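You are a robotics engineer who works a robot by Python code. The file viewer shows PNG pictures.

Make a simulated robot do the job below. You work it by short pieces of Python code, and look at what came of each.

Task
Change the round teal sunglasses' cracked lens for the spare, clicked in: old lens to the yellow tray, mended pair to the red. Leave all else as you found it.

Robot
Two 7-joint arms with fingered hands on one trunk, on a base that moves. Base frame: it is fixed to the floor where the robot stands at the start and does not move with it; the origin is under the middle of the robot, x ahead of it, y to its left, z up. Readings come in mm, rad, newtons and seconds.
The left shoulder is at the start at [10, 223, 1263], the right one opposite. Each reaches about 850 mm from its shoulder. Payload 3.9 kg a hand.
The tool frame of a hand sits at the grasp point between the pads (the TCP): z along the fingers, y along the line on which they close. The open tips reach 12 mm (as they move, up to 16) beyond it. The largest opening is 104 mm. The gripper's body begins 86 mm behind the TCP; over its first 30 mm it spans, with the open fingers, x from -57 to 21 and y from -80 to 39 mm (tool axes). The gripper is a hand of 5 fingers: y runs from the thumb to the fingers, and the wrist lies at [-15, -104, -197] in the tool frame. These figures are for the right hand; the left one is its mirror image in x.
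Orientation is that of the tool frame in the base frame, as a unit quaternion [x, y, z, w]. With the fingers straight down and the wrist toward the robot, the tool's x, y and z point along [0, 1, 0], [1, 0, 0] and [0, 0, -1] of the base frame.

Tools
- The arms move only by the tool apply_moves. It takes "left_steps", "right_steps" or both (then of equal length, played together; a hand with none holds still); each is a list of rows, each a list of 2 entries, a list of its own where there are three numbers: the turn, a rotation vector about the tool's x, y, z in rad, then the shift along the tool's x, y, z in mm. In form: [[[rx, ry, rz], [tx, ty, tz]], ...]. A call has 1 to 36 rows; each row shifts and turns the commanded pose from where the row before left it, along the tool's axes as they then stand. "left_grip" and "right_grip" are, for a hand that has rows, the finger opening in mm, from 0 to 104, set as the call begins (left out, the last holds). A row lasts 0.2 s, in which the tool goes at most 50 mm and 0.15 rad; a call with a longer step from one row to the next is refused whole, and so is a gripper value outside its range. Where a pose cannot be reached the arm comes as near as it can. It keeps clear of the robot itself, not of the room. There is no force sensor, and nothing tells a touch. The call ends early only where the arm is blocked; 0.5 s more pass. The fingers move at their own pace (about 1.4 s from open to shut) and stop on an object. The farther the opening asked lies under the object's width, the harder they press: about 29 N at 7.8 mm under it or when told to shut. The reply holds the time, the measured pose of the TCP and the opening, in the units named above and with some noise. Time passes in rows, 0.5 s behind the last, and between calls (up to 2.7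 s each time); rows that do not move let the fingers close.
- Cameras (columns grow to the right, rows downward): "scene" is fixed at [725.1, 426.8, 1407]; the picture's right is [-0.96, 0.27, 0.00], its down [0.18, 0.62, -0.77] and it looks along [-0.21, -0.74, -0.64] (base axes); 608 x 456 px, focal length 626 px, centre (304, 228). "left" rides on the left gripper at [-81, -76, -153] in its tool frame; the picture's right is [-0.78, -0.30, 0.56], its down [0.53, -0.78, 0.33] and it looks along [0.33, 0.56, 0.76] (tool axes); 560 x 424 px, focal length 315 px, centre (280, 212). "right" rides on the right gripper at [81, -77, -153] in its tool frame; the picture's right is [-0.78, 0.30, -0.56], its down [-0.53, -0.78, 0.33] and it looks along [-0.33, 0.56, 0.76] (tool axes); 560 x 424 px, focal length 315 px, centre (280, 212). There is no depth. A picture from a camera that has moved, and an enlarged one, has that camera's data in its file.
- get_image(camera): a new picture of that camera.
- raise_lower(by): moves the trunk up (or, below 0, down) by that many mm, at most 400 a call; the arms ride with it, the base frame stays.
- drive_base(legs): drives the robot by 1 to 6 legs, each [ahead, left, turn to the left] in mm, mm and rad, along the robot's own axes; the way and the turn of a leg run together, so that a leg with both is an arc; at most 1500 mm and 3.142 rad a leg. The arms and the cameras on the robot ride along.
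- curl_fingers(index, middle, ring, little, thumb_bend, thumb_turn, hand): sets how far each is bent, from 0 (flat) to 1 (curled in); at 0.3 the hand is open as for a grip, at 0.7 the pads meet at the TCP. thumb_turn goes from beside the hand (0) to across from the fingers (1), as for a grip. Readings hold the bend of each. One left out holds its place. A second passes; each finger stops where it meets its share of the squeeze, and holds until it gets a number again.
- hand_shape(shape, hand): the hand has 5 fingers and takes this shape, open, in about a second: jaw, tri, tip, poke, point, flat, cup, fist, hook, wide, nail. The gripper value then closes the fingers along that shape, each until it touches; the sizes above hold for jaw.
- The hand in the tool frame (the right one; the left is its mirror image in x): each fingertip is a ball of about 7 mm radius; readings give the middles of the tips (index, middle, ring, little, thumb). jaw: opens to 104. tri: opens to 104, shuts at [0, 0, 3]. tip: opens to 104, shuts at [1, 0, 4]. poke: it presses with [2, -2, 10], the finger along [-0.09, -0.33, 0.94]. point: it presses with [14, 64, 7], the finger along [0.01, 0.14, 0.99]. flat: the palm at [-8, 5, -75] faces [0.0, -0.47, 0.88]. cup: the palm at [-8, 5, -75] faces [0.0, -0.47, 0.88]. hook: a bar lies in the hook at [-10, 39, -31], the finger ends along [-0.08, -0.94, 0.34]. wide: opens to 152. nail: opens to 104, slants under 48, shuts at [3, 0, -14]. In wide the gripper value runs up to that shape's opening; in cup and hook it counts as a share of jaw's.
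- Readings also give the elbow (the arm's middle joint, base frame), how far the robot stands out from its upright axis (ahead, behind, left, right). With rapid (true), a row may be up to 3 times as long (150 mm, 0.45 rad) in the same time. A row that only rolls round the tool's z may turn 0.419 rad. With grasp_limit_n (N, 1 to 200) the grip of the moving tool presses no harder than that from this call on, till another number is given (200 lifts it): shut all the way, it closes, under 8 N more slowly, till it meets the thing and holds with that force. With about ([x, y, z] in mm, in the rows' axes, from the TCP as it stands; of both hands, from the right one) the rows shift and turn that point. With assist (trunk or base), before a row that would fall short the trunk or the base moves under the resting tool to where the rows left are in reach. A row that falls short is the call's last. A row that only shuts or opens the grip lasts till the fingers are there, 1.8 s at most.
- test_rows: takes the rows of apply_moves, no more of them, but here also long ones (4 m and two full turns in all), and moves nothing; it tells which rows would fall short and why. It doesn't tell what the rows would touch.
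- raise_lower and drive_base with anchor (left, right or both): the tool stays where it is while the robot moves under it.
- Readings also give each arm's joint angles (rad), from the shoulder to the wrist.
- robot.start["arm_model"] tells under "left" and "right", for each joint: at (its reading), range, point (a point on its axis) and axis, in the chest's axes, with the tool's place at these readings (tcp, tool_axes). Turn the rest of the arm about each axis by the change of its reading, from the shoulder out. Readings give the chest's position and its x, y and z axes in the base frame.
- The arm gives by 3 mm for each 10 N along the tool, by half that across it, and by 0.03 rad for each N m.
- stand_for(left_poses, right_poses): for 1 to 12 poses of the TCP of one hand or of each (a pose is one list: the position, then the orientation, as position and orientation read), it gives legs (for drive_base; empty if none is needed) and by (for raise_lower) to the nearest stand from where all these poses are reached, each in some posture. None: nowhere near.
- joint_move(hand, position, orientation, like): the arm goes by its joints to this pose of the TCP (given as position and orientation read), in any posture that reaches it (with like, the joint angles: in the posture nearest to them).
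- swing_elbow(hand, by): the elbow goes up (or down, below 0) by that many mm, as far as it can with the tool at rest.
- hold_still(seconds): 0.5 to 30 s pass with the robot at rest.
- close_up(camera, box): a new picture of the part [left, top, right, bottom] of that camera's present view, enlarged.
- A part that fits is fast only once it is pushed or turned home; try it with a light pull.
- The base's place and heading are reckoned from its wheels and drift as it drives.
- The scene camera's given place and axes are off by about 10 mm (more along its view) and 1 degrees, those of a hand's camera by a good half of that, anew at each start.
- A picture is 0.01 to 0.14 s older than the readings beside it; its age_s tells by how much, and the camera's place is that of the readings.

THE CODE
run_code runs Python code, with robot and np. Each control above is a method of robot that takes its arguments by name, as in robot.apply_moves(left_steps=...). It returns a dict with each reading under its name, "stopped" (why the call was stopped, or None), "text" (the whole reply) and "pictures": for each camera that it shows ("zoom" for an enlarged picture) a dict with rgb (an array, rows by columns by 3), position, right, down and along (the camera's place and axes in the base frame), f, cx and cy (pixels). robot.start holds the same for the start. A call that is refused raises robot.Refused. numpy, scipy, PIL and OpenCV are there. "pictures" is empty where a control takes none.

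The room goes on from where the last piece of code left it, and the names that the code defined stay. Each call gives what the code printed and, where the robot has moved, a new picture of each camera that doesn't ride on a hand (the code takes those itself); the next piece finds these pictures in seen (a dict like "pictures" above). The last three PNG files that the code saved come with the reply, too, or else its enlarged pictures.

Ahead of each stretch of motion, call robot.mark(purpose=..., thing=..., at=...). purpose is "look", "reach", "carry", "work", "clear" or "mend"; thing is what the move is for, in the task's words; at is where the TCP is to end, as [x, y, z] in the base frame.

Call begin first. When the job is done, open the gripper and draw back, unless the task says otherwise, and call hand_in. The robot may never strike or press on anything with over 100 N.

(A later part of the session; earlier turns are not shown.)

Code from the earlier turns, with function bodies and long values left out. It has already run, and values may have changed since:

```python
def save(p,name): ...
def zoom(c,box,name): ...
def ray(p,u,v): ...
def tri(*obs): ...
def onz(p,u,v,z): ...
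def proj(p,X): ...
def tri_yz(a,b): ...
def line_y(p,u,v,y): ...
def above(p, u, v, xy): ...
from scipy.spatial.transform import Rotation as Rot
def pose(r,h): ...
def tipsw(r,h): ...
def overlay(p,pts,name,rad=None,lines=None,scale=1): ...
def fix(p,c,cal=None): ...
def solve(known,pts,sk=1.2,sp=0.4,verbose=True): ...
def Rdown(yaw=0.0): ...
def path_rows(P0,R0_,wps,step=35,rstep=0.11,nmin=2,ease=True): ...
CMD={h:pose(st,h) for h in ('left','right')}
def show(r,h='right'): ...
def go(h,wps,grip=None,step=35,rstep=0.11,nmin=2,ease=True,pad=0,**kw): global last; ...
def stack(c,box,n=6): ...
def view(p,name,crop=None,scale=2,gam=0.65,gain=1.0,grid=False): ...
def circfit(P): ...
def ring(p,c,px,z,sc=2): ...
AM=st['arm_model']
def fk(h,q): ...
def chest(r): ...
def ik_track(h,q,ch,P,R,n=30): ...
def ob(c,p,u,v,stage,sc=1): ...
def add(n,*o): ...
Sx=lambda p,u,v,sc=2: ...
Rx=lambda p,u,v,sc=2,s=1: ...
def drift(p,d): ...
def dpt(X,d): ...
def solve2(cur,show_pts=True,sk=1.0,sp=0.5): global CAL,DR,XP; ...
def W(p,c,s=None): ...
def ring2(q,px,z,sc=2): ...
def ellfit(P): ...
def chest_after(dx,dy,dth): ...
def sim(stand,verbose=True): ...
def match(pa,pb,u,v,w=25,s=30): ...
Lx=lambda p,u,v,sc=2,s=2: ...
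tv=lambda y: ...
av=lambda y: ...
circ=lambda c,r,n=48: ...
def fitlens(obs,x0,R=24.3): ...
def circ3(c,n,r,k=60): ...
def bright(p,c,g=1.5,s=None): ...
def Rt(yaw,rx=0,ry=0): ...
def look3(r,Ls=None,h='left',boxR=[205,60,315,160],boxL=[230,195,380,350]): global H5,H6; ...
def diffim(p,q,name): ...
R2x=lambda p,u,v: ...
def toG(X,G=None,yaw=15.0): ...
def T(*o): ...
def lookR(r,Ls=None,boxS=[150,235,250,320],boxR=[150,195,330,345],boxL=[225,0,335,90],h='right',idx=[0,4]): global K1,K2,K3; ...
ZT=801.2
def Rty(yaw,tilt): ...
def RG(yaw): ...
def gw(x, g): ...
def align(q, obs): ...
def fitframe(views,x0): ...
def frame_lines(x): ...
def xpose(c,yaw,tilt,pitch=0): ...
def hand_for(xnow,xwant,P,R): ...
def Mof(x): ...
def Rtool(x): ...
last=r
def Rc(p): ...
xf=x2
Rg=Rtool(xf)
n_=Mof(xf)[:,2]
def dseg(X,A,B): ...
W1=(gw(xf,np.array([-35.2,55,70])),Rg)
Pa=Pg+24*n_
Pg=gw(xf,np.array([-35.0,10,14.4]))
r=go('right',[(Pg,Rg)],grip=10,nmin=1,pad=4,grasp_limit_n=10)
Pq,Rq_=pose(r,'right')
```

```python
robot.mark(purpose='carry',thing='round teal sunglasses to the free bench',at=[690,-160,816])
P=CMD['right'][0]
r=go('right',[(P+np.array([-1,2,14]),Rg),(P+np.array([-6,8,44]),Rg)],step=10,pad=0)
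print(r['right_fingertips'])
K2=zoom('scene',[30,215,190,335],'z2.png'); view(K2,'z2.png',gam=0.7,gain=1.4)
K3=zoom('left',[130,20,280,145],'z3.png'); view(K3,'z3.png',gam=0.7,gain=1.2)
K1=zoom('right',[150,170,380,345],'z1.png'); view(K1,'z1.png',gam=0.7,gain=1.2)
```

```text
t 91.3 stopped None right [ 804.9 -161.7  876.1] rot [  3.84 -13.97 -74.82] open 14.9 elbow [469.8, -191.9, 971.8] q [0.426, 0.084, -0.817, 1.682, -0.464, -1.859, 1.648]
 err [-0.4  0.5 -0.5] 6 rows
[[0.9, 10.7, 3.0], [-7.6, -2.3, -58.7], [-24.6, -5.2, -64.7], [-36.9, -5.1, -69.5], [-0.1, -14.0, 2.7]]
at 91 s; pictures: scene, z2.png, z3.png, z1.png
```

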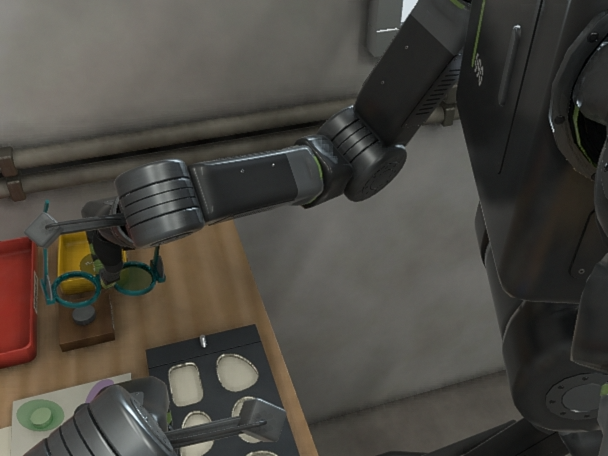

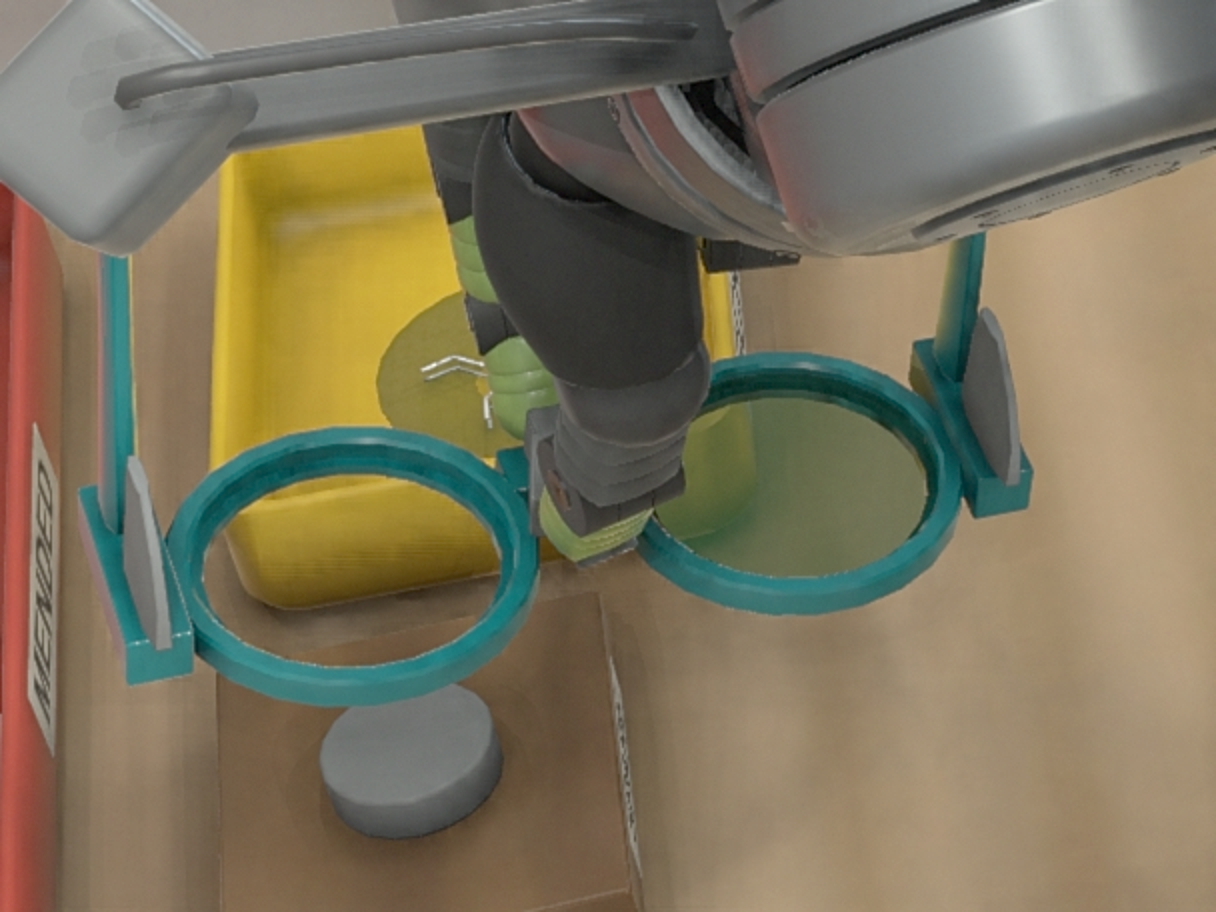

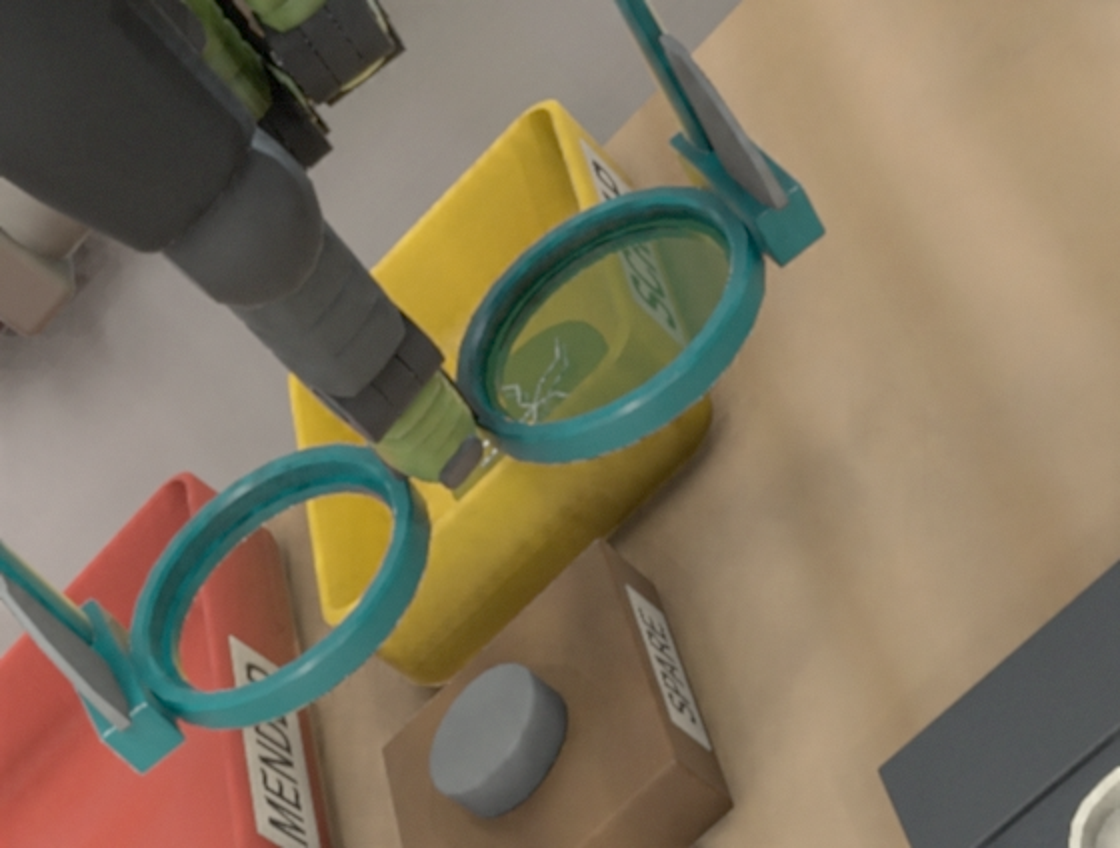

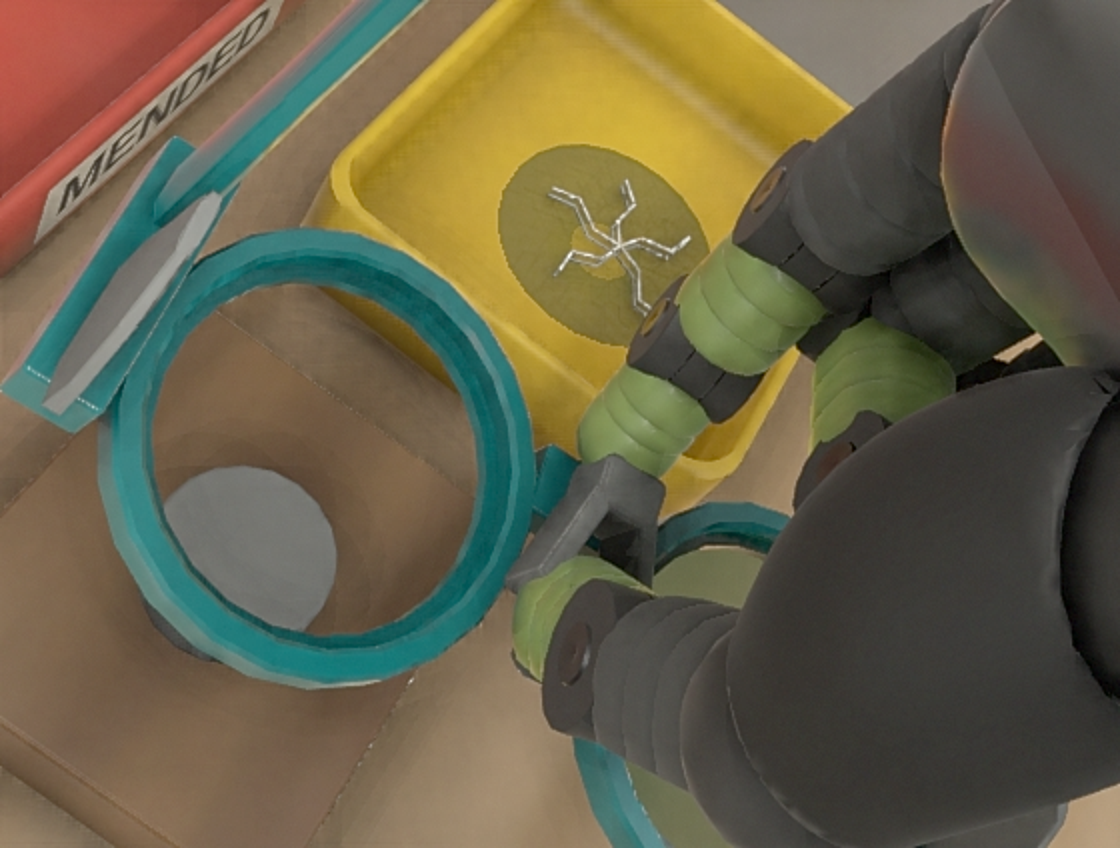

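```python
S=W(K2,'scene'); Lq=W(K3,'left'); Rq=W(K1,'right')
dS=dict(Lo_m1=(125,645),Lo_m0=(129,684),Li_m1=(191,634),Li_m0=(193,673),Lo_p1=(80,490),Ri_m1=(975,480),Ri_m0=(976,518),Ro_m1=(1032,470),Ro_m0=(1028,507),Ri_p1=(913,342),ap_p=(527,412),br_p=(498,452))
dL=dict(Lo_m0=(142,772),Li_m0=(185,738),Lo_m1=(105,738),Ri_m0=(783,266),Ro_m0=(824,231),Ro_m1=(799,185),Ri_m1=(757,221),Ri_p1=(671,141))
dR=dict(Lo_p1=(175,137),Lo_m1=(3,388),Li_m1=(74,432),br_p=(549,446),ap_p=(614,454),ap_m=(664,487))
x0=xf.copy(); x0[:3]+=[-6,8,44]
xa=fitframe([(S,dS)],x0); xb=fitframe([(Lq,dL)],x0); xc=fitframe([(Rq,dR)],x0); xh=fitframe([(S,dS),(Lq,dL),(Rq,dR)],x0)
Ph,Rh=pose(r,'right')
for x in (xa,xb,xc,xh): print('in hand',(Rh.T@(x[:3]-Ph)).round(1), np.degrees(Rot.from_matrix(Rh.T@Rtool(x)).as_rotvec()).round(1))
K4=zoom('left',[0,0,280,212],'z3.png'); view(K4,'z3.png',gam=0.7,gain=1.1)
K5=zoom('scene',[10,170,210,320],'z2.png'); view(K5,'z2.png',gam=0.7,gain=1.3)
```

```text
centre [ 840.  -145.2  869.9] yaw -77.4 a rises 12.1 t rises 5.7 res [ 0.6 -0.1  0.1  0.3 -0.4 -0.2 -0.6  0.1  0.1  0.   0.9 -0.2 -0.1  0.
 -0.3 -0.1 -0.5  0.2  0.2 -0.   0.3 -0.1 -0.1  0.1]
centre [ 839.7 -146.9  869.8] yaw -77.3 a rises 12.6 t rises 6.1 res [ 0.3  0.   0.   0.3 -0.3 -0.3  0.   0.1  0.1  0.4 -0.  -0.  -0.1 -0.4
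 -0.1 -0.1]
centre [ 837.9 -146.3  870.3] yaw -77.7 a rises 13.9 t rises 13.5 res [-1.1 -0.1  0.2  0.1  0.4 -0.3  0.5 -0.4  0.   0.6 -0.3  0.2]
centre [ 839.1 -144.4  871. ] yaw -76.9 a rises 12.9 t rises 7.0 res [ 1.7 -0.3  1.1 -0.   0.8 -0.4  0.4 -0.1  0.7 -0.6  1.5 -0.3  0.3 -0.2
  0.3 -0.2 -0.1 -0.   0.5 -0.5  1.  -0.5  0.5 -0.5 -0.   0.7 -0.3  0.9
 -0.6  0.3  0.3  0.2  0.3  0.6  0.3  0.1  0.2 -0.2 -0.3 -0.2 -3.3 -0.3
 -1.3 -1.4 -1.  -1.6 -1.5 -0.2 -1.6 -0.2 -1.9 -0.5]
in hand [36.4 -8.3 12.2] [2.1 1.2 1.9]
in hand [35.7 -6.7 12.3] [1.6 1.6 1.7]
in hand [34.2 -7.7 11.4] [-5.7  3.2  0.5]
in hand [35.9 -9.1 10.8] [0.9 2.  1.1]
at 91 s; pictures: z3.png, z2.png
```

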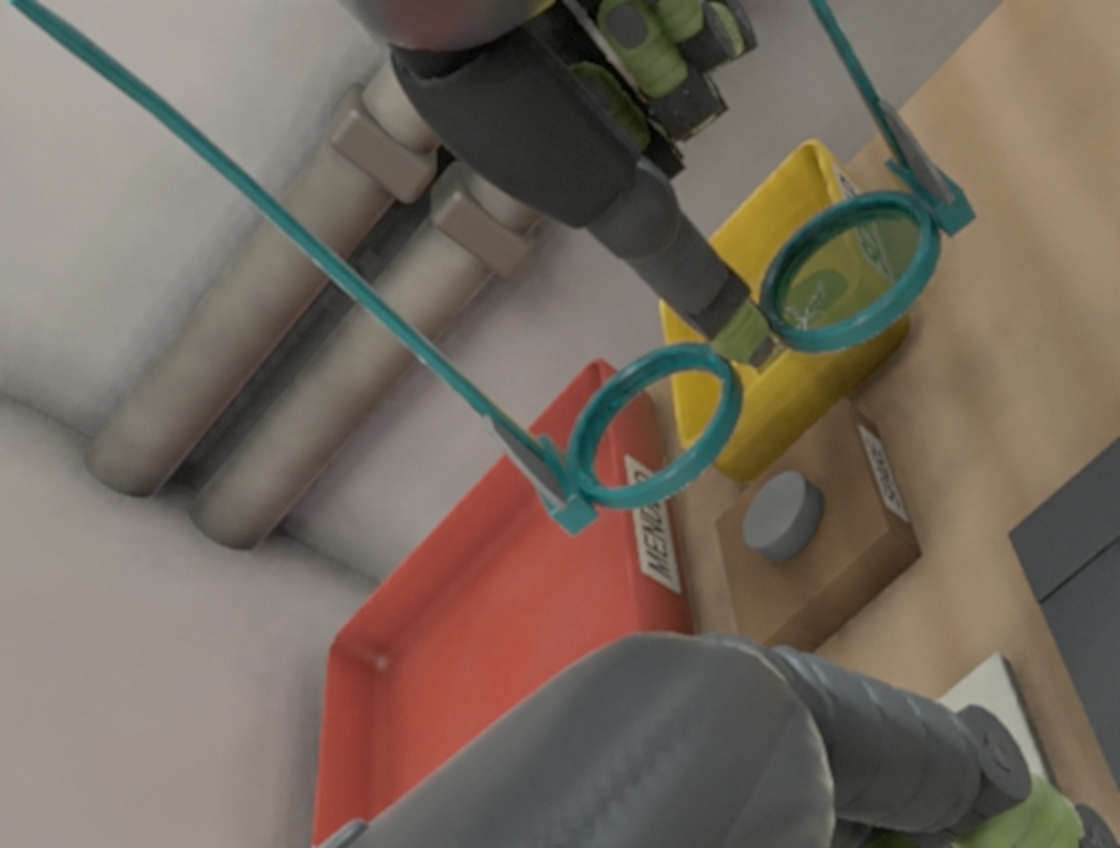

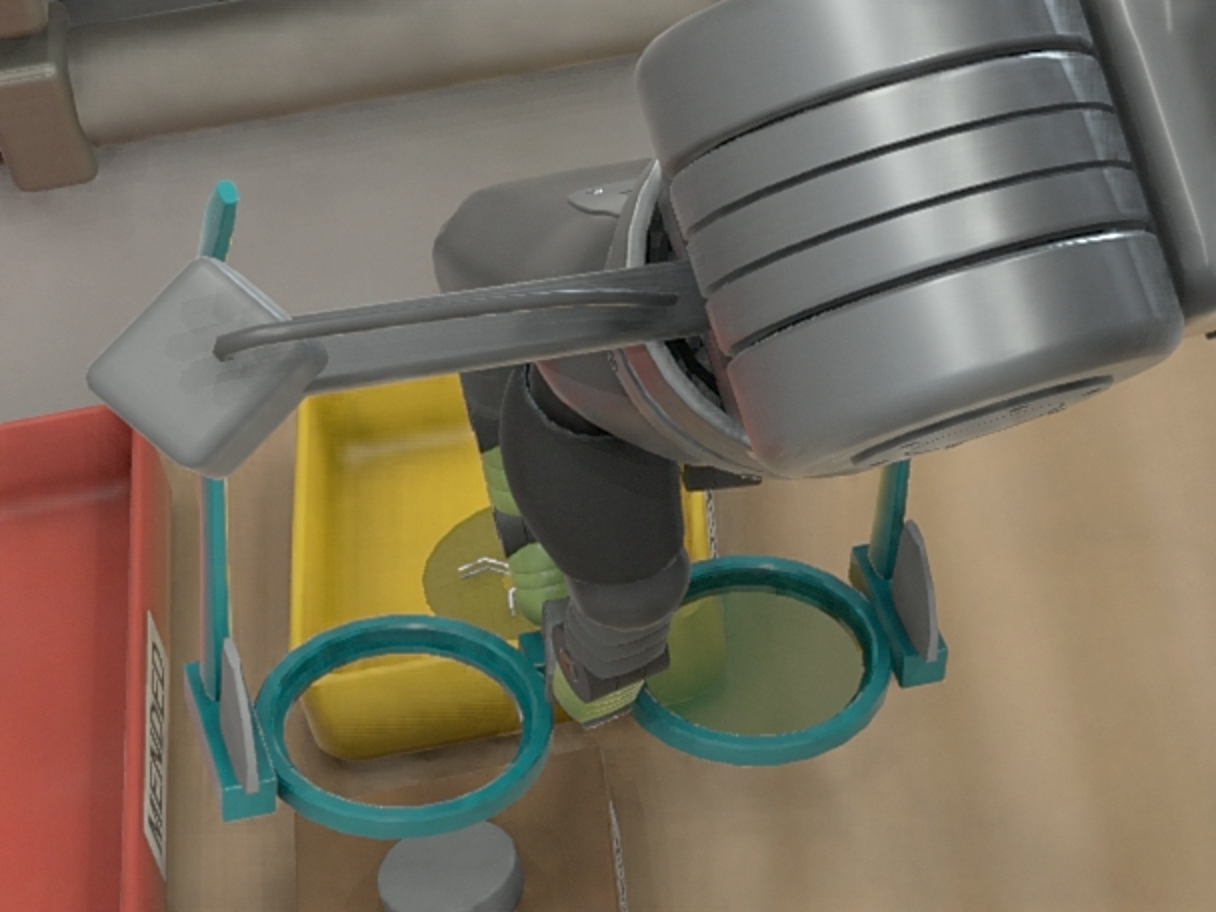

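```python
S5=W(K5,'scene'); L4=W(K4,'left')
xh=fitframe([(S,dS),(Lq,dL),(S5,dict(tipL=(226,192))),(L4,dict(tipL=(15,2)))],xa)
print('in hand',(Rh.T@(xh[:3]-Ph)).round(1), np.degrees(Rot.from_matrix(Rh.T@Rtool(xh)).as_rotvec()).round(1))
ch=chest(last)
for yaw in (45,55,65,75):
    mid=np.array([703,-165,ZT]); c=mid+34.7*av(yaw)
    xw=xpose(c,yaw,0); Pw,Rw=hand_for(xh,xw,Ph,Rh)
    q,e,el,wr=ik_track('right',last['right_joint angles'],ch,Pw,Rw); print(yaw,'R',Pw.round(1),q.round(2),round(e,1),el.round(),wr.round())
    q,e,el,wr=ik_track('left',last['left_joint angles'],ch,c+[0,0,14],Rt(yaw-180)); print('   L',c.round(1),q.round(2),round(e,1),el.round(),wr.round())
print(AM['left']['range'])
```

```text
centre [ 839.9 -145.5  869.9] yaw -77.8 a rises 11.9 t rises 5.8 res [ 0.5 -0.3  0.1  0.  -0.4 -0.4 -0.6 -0.1  0.3 -0.3  1.1 -0.2  0.1 -0.1
 -0.  -0.2 -0.2  0.1  0.7 -0.2  0.5 -0.3  0.2 -0.1  0.3  1.2 -0.   1.4
 -0.4  0.9 -0.2  0.2 -0.1  0.5 -0.3  0.1 -0.4 -0.2 -0.2 -0.1  0.3 -0.3
  0.4  0. ]
in hand [36.2 -8.  12.2] [1.9 0.9 2.2]
45 R [ 710.1 -159.3  814.2] [ 0.86  0.88 -1.5   1.82  1.13 -0.56 -0.24] 0.0 [ 415. -414. 1119.] [ 644. -249. 1008.]
   L [ 678.5 -140.5  801.2] [ 0.71  0.06 -1.14  1.31  1.21 -1.25 -1.06] 0.0 [ 693.  218. 1020.] [ 763.  -77. 1012.]
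55 R [ 709.  -158.2  814.2] [ 0.95  0.86 -1.59  1.76  1.43 -0.56 -0.59] 0.0 [ 431. -415. 1131.] [ 659. -258. 1008.]
   L [ 674.6 -145.1  801.2] [ 0.67  0.08 -1.13  1.39  1.1  -1.18 -0.86] 0.0 [ 684.  228. 1010.] [ 747.  -68. 1012.]
65 R [ 707.7 -157.3  814.2] [ 1.    0.83 -1.62  1.7   1.65 -0.63 -0.91] 0.0 [ 444. -412. 1135.] [ 676. -264. 1008.]
   L [ 671.6 -150.3  801.2] [ 0.62  0.09 -1.12  1.46  0.96 -1.13 -0.65] 0.0 [ 674.  236. 1000.] [ 729.  -62. 1012.]
75 R [ 706.3 -156.6  814.2] [ 1.02  0.79 -1.62  1.63  1.8  -0.74 -1.16] 0.0 [ 457. -407. 1136.] [ 693. -267. 1008.]
   L [ 669.5 -156.   801.2] [ 0.57  0.09 -1.1   1.51  0.8  -1.11 -0.44] 0.0 [661. 239. 991.] [ 711.  -59. 1012.]
[[-1.15192, 2.96706], [-0.40143, 2.56563], [-2.56563, 2.56563], [0.03491, 2.51327], [-2.86234, 2.86234], [-2.00713, 2.00713], [-3.00197, 3.00197]]
at 91 s; pictures: none, as the robot has not moved
```

```python
SC=W(K2,'scene')['position']
for yaw in (0,10,20,30):
    mid=np.array([690,-168,ZT]); c=mid+34.7*av(yaw)
    xw=xpose(c,yaw,0); Pw,Rw=hand_for(xh,xw,Ph,Rh)
    q,e,el,wr=ik_track('right',last['right_joint angles'],ch,Pw,Rw); print(yaw,'R',Pw.round(1),q.round(2),round(e,1),el.round(),wr.round())
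    q,e,el,wr=ik_track('left',last['left_joint angles'],ch,c+[0,0,14],Rt(yaw-180)); 
    d=min(dseg(c+u*(SC-c),el,wr) for u in np.linspace(0,1,200))
    print('   L',c.round(1),q.round(2),round(e,1),el.round(),wr.round(),'LOS',round(d))
    ty=tv(yaw)
    rows=path_rows(*CMD['left'],[(np.array([790,0,890.]),Rt(-130)),(c+95*ty+[0,0,80],Rt(yaw-180)),(c+[0,0,60],Rt(yaw-180)),(c+[0,0,5],Rt(yaw-180))],40,0.14,2,True)
    print('   ',len(rows),robot.test_rows(left_steps=rows)['text'][:200].split('\n')[0])
```

```text
0 R [ 699.  -169.   814.2] [ 0.37  0.79 -1.05  2.04  0.21 -1.01  0.82] 0.0 [ 352. -372. 1042.] [ 589. -185. 1008.]
   L [ 690.  -133.3  801.2] [ 0.91 -0.17 -1.25  0.83  1.43 -1.61 -1.88] 0.0 [ 701.  134. 1072.] [ 794. -148. 1012.] LOS 3
    19 left hand would fall short: row 16, 17, 18, 19 (row 16: the arm would meet the other arm; short by 9.0 mm and 0.0 rad; the last pose is in reach with the trunk moved by -250.0 mm; with assist the robo
10 R [ 699.1 -167.4  814.2] [ 0.44  0.84 -1.12  2.02  0.34 -0.88  0.66] 0.0 [ 358. -386. 1059.] [ 593. -203. 1008.]
   L [ 684.  -133.8  801.2] [ 0.86 -0.1  -1.22  0.97  1.41 -1.53 -1.69] 0.0 [ 703.  156. 1058.] [ 789. -131. 1012.] LOS 20
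    18 left hand would fall short: row 15, 16, 17, 18 (row 15: the arm would meet the other arm; short by 12.0 mm and 0.0 rad; the last pose is in reach with the trunk moved by -200.0 mm; with assist the rob
20 R [ 698.8 -165.9  814.2] [ 0.54  0.89 -1.2   1.98  0.51 -0.76  0.46] 0.0 [ 367. -398. 1077.] [ 601. -219. 1008.]
   L [ 678.1 -135.4  801.2] [ 0.82 -0.05 -1.2   1.08  1.38 -1.45 -1.5 ] 0.0 [ 702.  177. 1045.] [ 781. -114. 1012.] LOS 30
    16 left hand would fall short: row 13, 14, 15, 16 (row 13: the arm would meet the other arm; short by 29.0 mm and 0.0 rad; the last pose is in reach with the trunk moved by -200.0 mm; with assist the rob
30 R [ 698.3 -164.4  814.2] [ 0.65  0.91 -1.31  1.94  0.72 -0.65  0.23] 0.0 [ 380. -409. 1096.] [ 611. -234. 1008.]
   L [ 672.6 -137.9  801.2] [ 0.77  0.   -1.18  1.19  1.32 -1.36 -1.32] 0.0 [ 698.  195. 1033.] [ 771.  -99. 1012.] LOS 36
    15 left hand would fall short: row 11, 12, 13 (row 11: the arm would meet the other arm; short by 41.0 mm and 0.0 rad; the last pose is in reach with the trunk moved by -200.0 mm; with assist the robot l
at 91 s; pictures: scene
```

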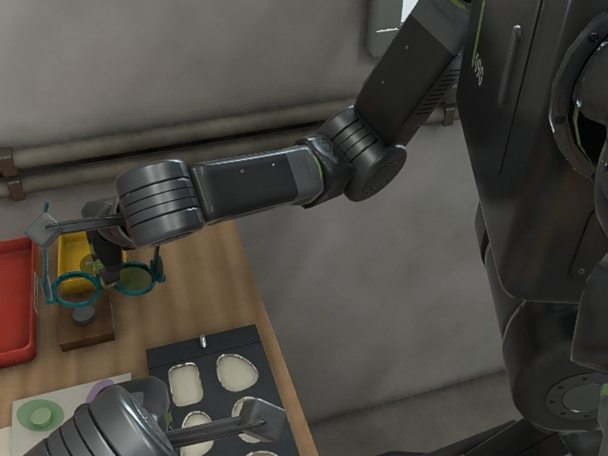

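```python
K3=zoom('left',[130,170,370,352],'z3.png'); view(K3,'z3.png',gam=0.7,gain=1.2)
K2=zoom('scene',[0,330,300,456],'z2.png'); view(K2,'z2.png',gam=0.7,gain=1.3)
g=robot.get_image(camera='left'); view(g['pictures']['left'],'z1.png',gam=0.7,gain=1.2)
```

```text
at 91 s; pictures: z3.png, z2.png, z1.png
```

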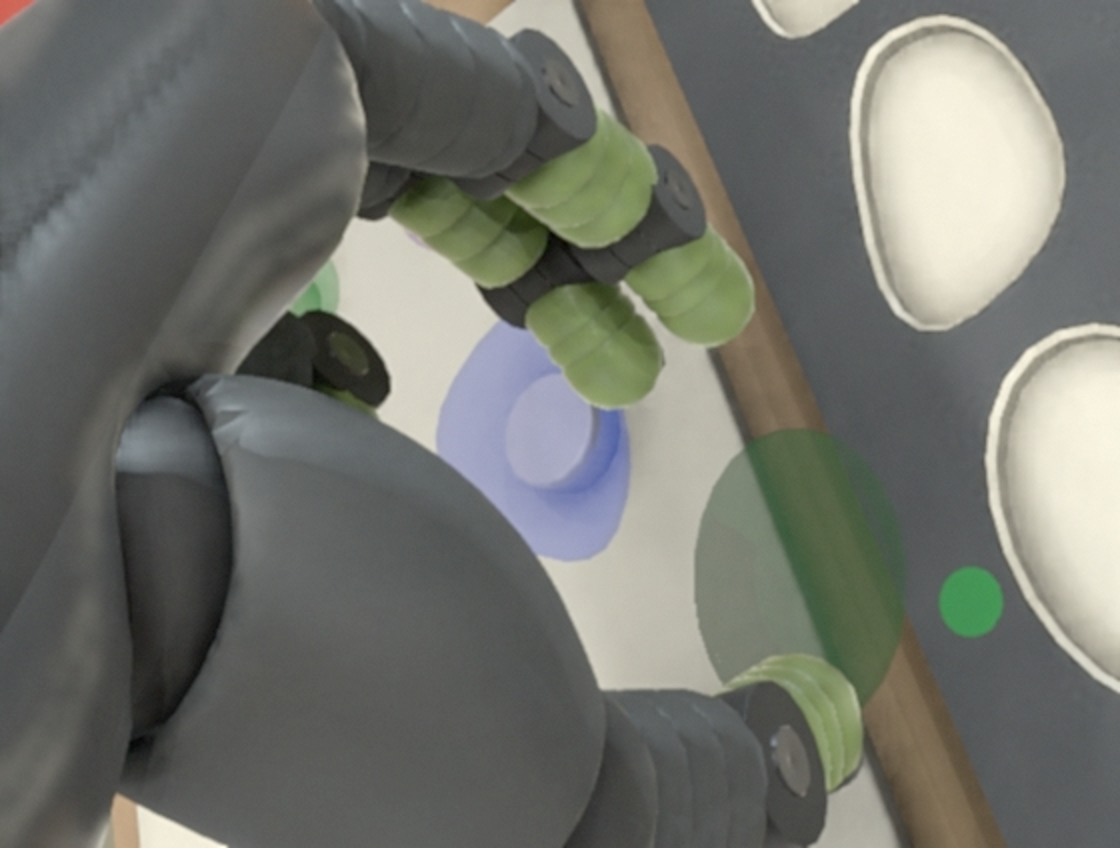

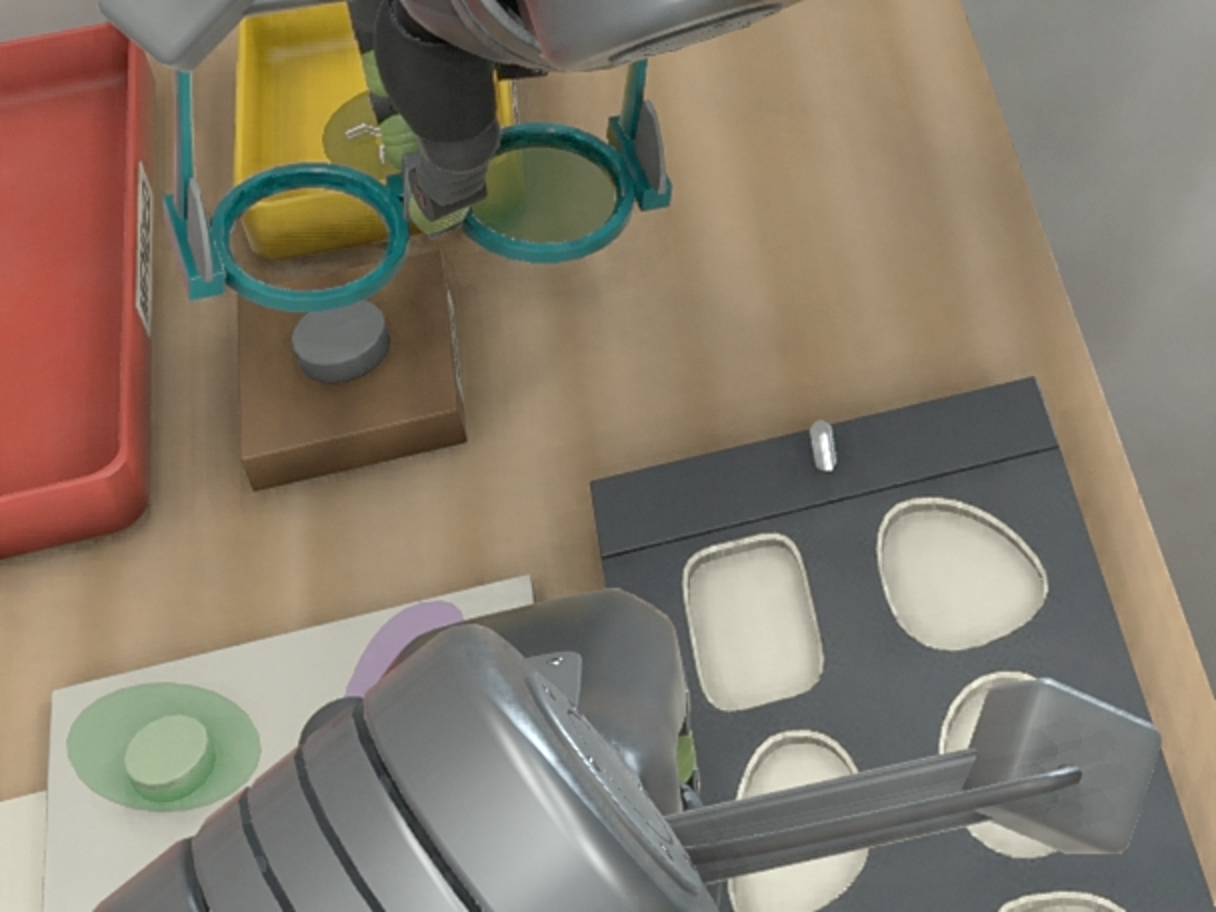

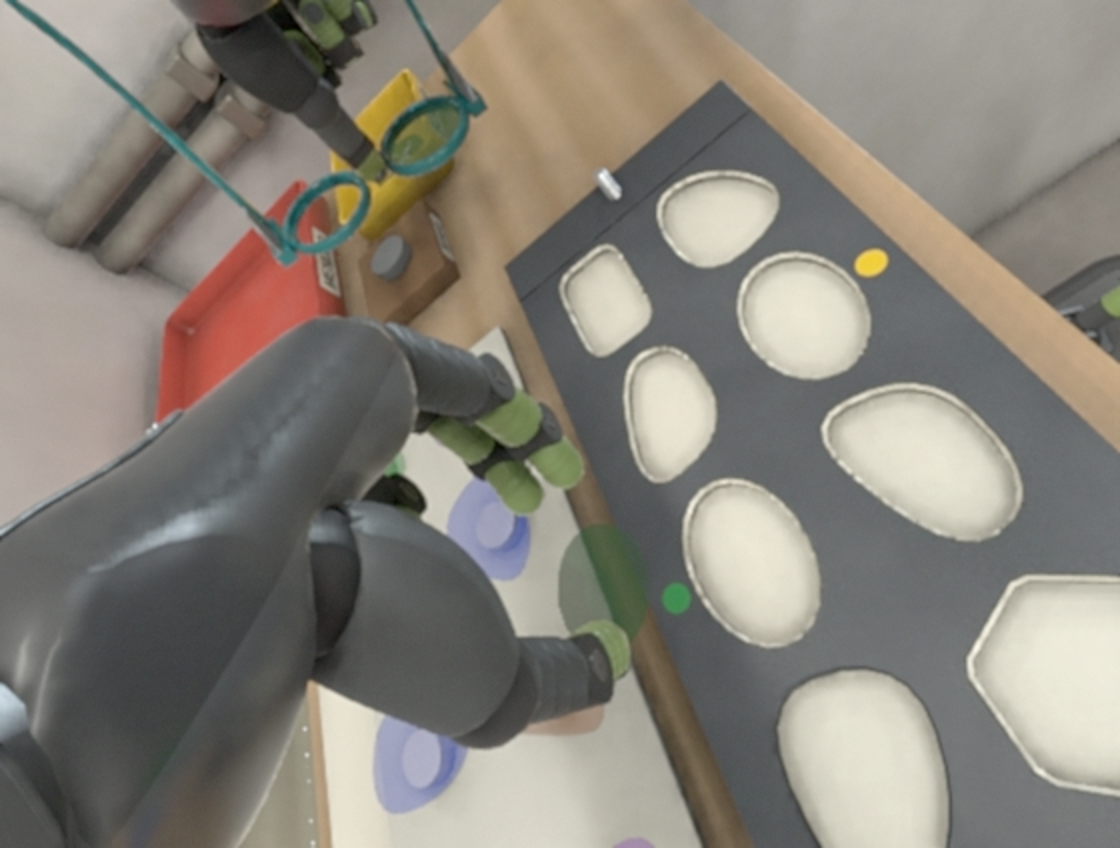

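```python
def fpose(mid,yaw,dz=0):
    c=np.array([mid[0],mid[1],ZT+dz])+34.7*av(yaw)
    return hand_for(xh,xpose(c,yaw,0),Ph,Rh)
MID=(695,-168)
wps=[fpose((760,-160),-50,58),fpose((705,-166),5,40)]
r=go('right',wps,step=20,rstep=0.1)
```

```text
t 94.8 stopped stopped in row 16 (right hand): the arm was blocked; the commanded pose is now the measured one right [ 729.2 -158.6  862. ] rot [ -0.41  -1.7  -11.61] open 14.8 elbow [377.6, -331.5, 1009.5] q [0.351, 0.604, -0.881, 2.089, 0.147, -1.349, 0.881]
 err [15.1  7.6  7.8] 19 rows
at 95 s; pictures: scene
```

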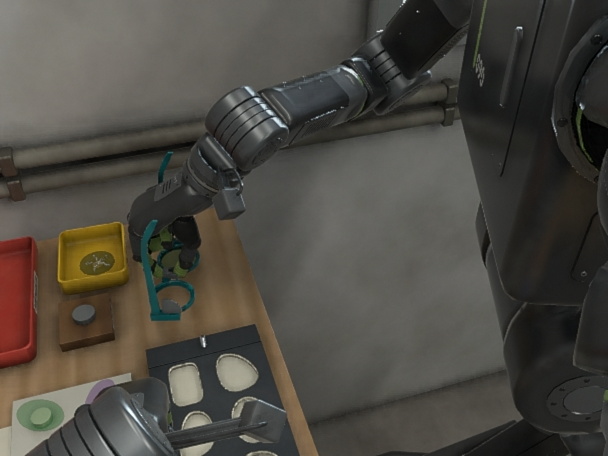

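```python
print(r['text'])
K2=zoom('scene',[300,0,520,165],'z2.png'); 
overlay(bright(K2,'scene',1.4),[np.array(r['right_elbow'])],'z2.png',50,scale=2)
K5=zoom('scene',[110,140,300,330],'z3.png'); view(K5,'z3.png',gam=0.7,gain=1.3)
g=robot.get_image(camera='right'); view(g['pictures']['right'],'z1.png',gam=0.7,gain=1.2)
```

```text
t: 94.8
left_position: [765.2, 110.2, 868.9]
left_orientation: [1.0, 0.004, -0.003, 0.008]
left_opening: 40.5
left_shape: tri
left_bend: [0.54, 0.54, 0.95, 0.96, 0.55, 1.0]
left_fingertips: [[-8.3, 28.9, 4.5], [8.9, 28.0, 4.5], [25.6, -7.7, -55.8], [36.3, -8.5, -61.2], [-0.4, -28.5, 2.9]]
left_joint angles: [0.347, 0.874, -0.747, 2.04, 1.15, -1.026, -0.466]
left_elbow: [649.1, 489.3, 1059.2]
right_position: [729.2, -158.6, 862.0]
right_orientation: [0.775, 0.632, 0.008, 0.013]
right_opening: 14.8
right_shape: tip
right_bend: [0.66, 1.0, 1.0, 1.0, 0.64, 1.0]
right_fingertips: [[0.9, 10.7, 3.0], [-7.6, -2.3, -58.7], [-24.6, -5.2, -64.7], [-36.9, -5.1, -69.5], [-0.1, -14.0, 2.7]]
right_joint angles: [0.351, 0.604, -0.881, 2.089, 0.147, -1.349, 0.881]
right_elbow: [377.6, -331.5, 1009.5]
right joints allow a turn about the tool's z of: [1.396, -4.189]
trunk travel left (down, up): [-377.0, 14.0]
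robot x, y, heading: [396.2, 82.9, -0.338]
stands out: [434.0, 313.0, 549.0, 470.0]
chest position: [371.1, 95.9, 1263.3]
chest axes: [[0.9423, -0.3347, -0.0013], [0.3347, 0.9423, -0.0036], [0.0024, 0.0029, 1.0]]
stopped in row 16 (right hand): the arm was blocked; the commanded pose is now the measured one
at 95 s; pictures: z2.png, z3.png, z1.png
```

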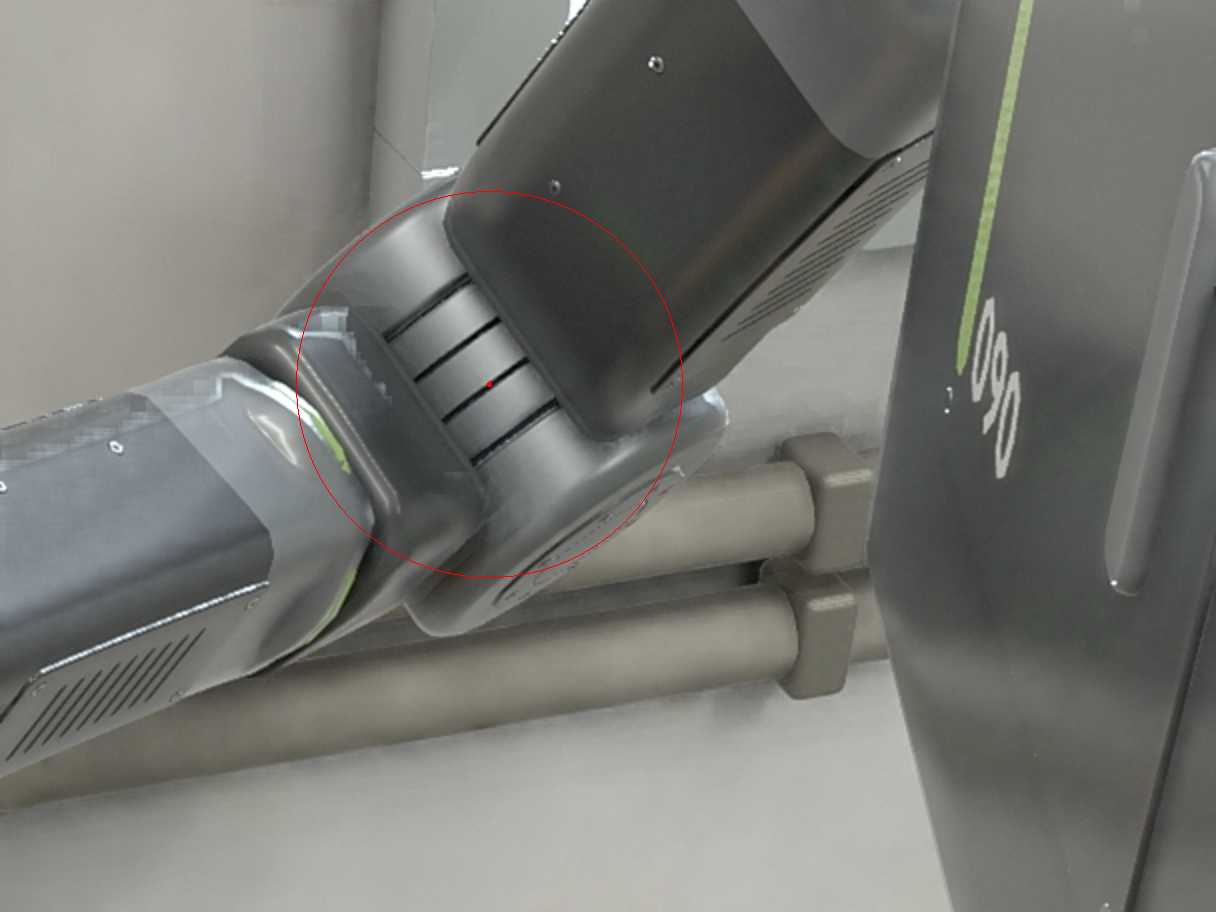

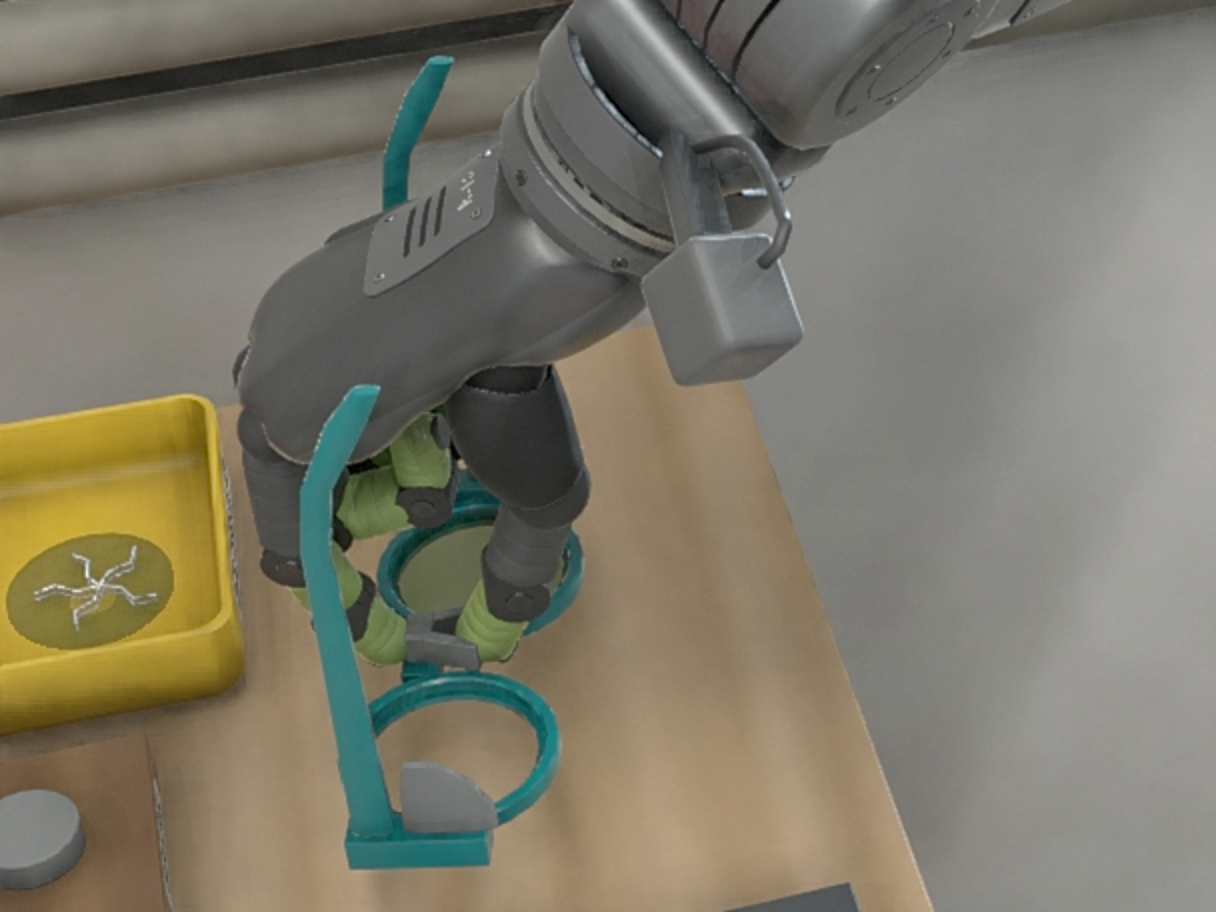

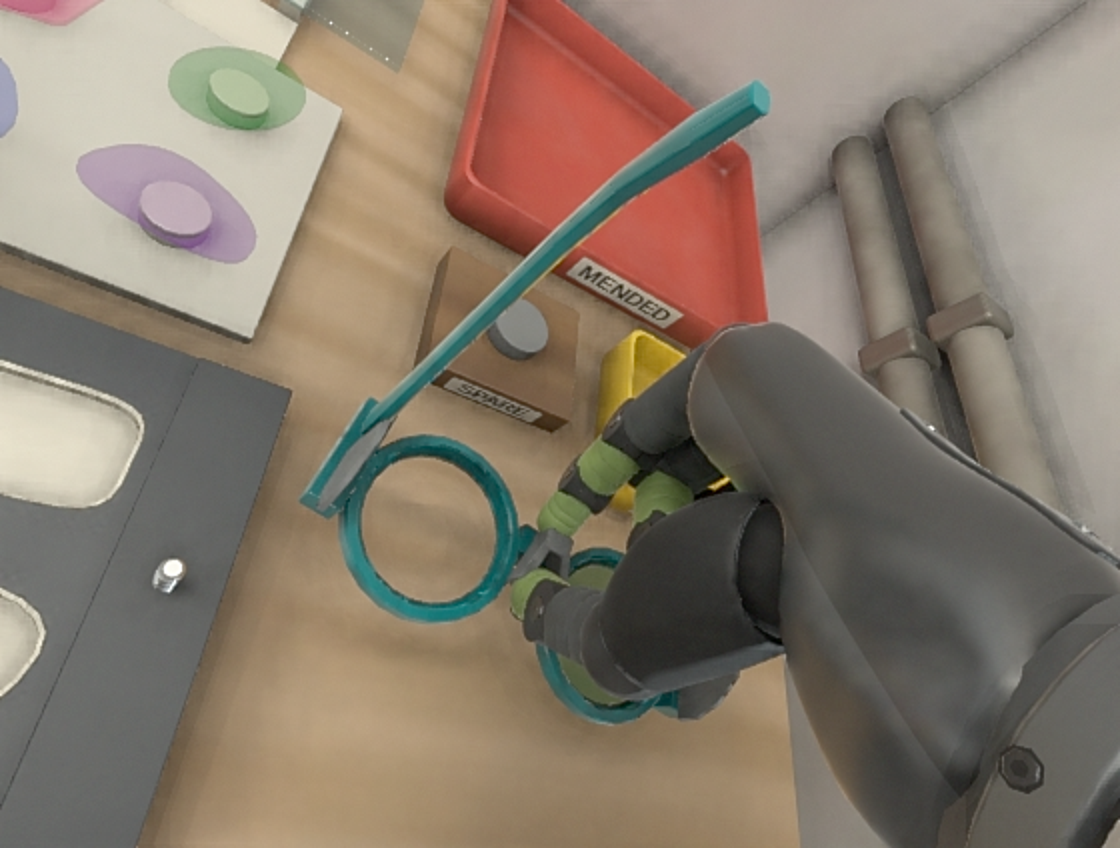

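```python
CMD['right']=pose(r,'right')
ch=chest(r)
def jac(h,q):
    p,r_,_=fk(h,q); J=np.zeros((6,7))
    for i in range(7):
        d=np.array(q,float);d[i]+=1e-4;p2,r2,_=fk(h,d);J[:,i]=np.r_[p2-p,200*Rot.from_matrix(r2@r_.T).as_rotvec()]/1e-4
    return J
def elbow(h,q,ch): return ch[0]+ch[1]@fk(h,q)[2][3]
def swing(h,q,ch,by):
    q=np.array(q,float); p,r_,_=fk(h,q); P=ch[0]+ch[1]@p; R=ch[1]@r_; z0=elbow(h,q,ch)[2]
    for k in range(200):
        n=np.linalg.svd(jac(h,q))[2][-1]; dz=(elbow(h,q+0.02*n,ch)[2]-elbow(h,q,ch)[2])
        if abs(dz)<0.3: break
        q=q+0.02*n*np.sign(dz*by); q=ik_track(h,q,ch,P,R,2)[0]
        if abs(elbow(h,q,ch)[2]-z0)>=abs(by): break
    return q
q0=r['right_joint angles']; print(elbow('right',q0,ch))
for by in (-30,-50,-65):
    q=swing('right',q0,ch,by); print(by,q.round(2),elbow('right',q,ch).round())
    for mid,yaw,dz in (((705,-166),5,40),((700,-168),20,20),((700,-168),35,0)):
        q,e,el,wr=ik_track('right',q,ch,*fpose(mid,yaw,dz),10); print('    ',yaw,q.round(2),el.round())
```

```text
[ 377.24959813 -327.16410875 1008.34708633]
-30 [ 0.21  0.48 -0.69  2.09  0.09 -1.37  0.69] [ 358. -285.  978.]
     5 [ 0.22  0.66 -0.71  2.08  0.37 -1.14  0.43] [ 340. -332. 1008.]
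     20 [ 0.28  0.75 -0.78  2.    0.61 -0.95  0.15] [ 340. -355. 1029.]
     35 [ 0.38  0.79 -0.89  1.88  0.9  -0.83 -0.21] [ 355. -369. 1045.]
-50 [ 0.11  0.35 -0.54  2.09  0.04 -1.38  0.52] [ 347. -242.  958.]
     5 [ 0.12  0.54 -0.55  2.08  0.35 -1.19  0.27] [ 328. -294.  982.]
     20 [ 0.16  0.64 -0.6   2.    0.61 -1.03  0.  ] [ 327. -323. 1002.]
     35 [ 0.25  0.69 -0.7   1.88  0.88 -0.94 -0.33] [ 342. -342. 1017.]
-65 [ 0.02  0.2  -0.4   2.09 -0.02 -1.38  0.33] [ 340. -190.  943.]
     5 [ 0.03  0.38 -0.39  2.08  0.32 -1.26  0.08] [ 321. -245.  959.]
     20 [ 0.06  0.49 -0.43  2.    0.58 -1.13 -0.17] [ 319. -279.  975.]
     35 [ 0.14  0.56 -0.5   1.88  0.84 -1.07 -0.47] [ 331. -303.  988.]
at 95 s; pictures: none, as the robot has not moved
```

```python
robot.mark(purpose='mend',thing='right elbow away from the wall',at=[729,-159,862])
r=robot.swing_elbow(hand='right',by=-52); last=r; show(r); print(r['chest position'],r['chest axes'])
CMD['right']=pose(r,'right')
K2=zoom('scene',[120,220,250,330],'z2.png'); view(K2,'z2.png',gam=0.7,gain=1.4)
K3=zoom('left',[200,0,330,110],'z3.png'); view(K3,'z3.png',gam=0.7,gain=1.2)
K5=zoom('scene',[300,0,520,165],'z1.png'); view(K5,'z1.png',gam=0.7,gain=1.4)
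```

```text
t 96.0 stopped None right [ 727.7 -159.9  862.2] rot [ -0.41  -1.71 -11.69] open 14.8 elbow [344.2, -244.9, 955.3] q [0.108, 0.347, -0.543, 2.091, 0.037, -1.389, 0.517]
[371.0, 92.1, 1261.9] [[0.9423, -0.3348, -0.0014], [0.3348, 0.9423, -0.0004], [0.0014, -0.0001, 1.0]]
at 96 s; pictures: scene, z2.png, z3.png, z1.png
```

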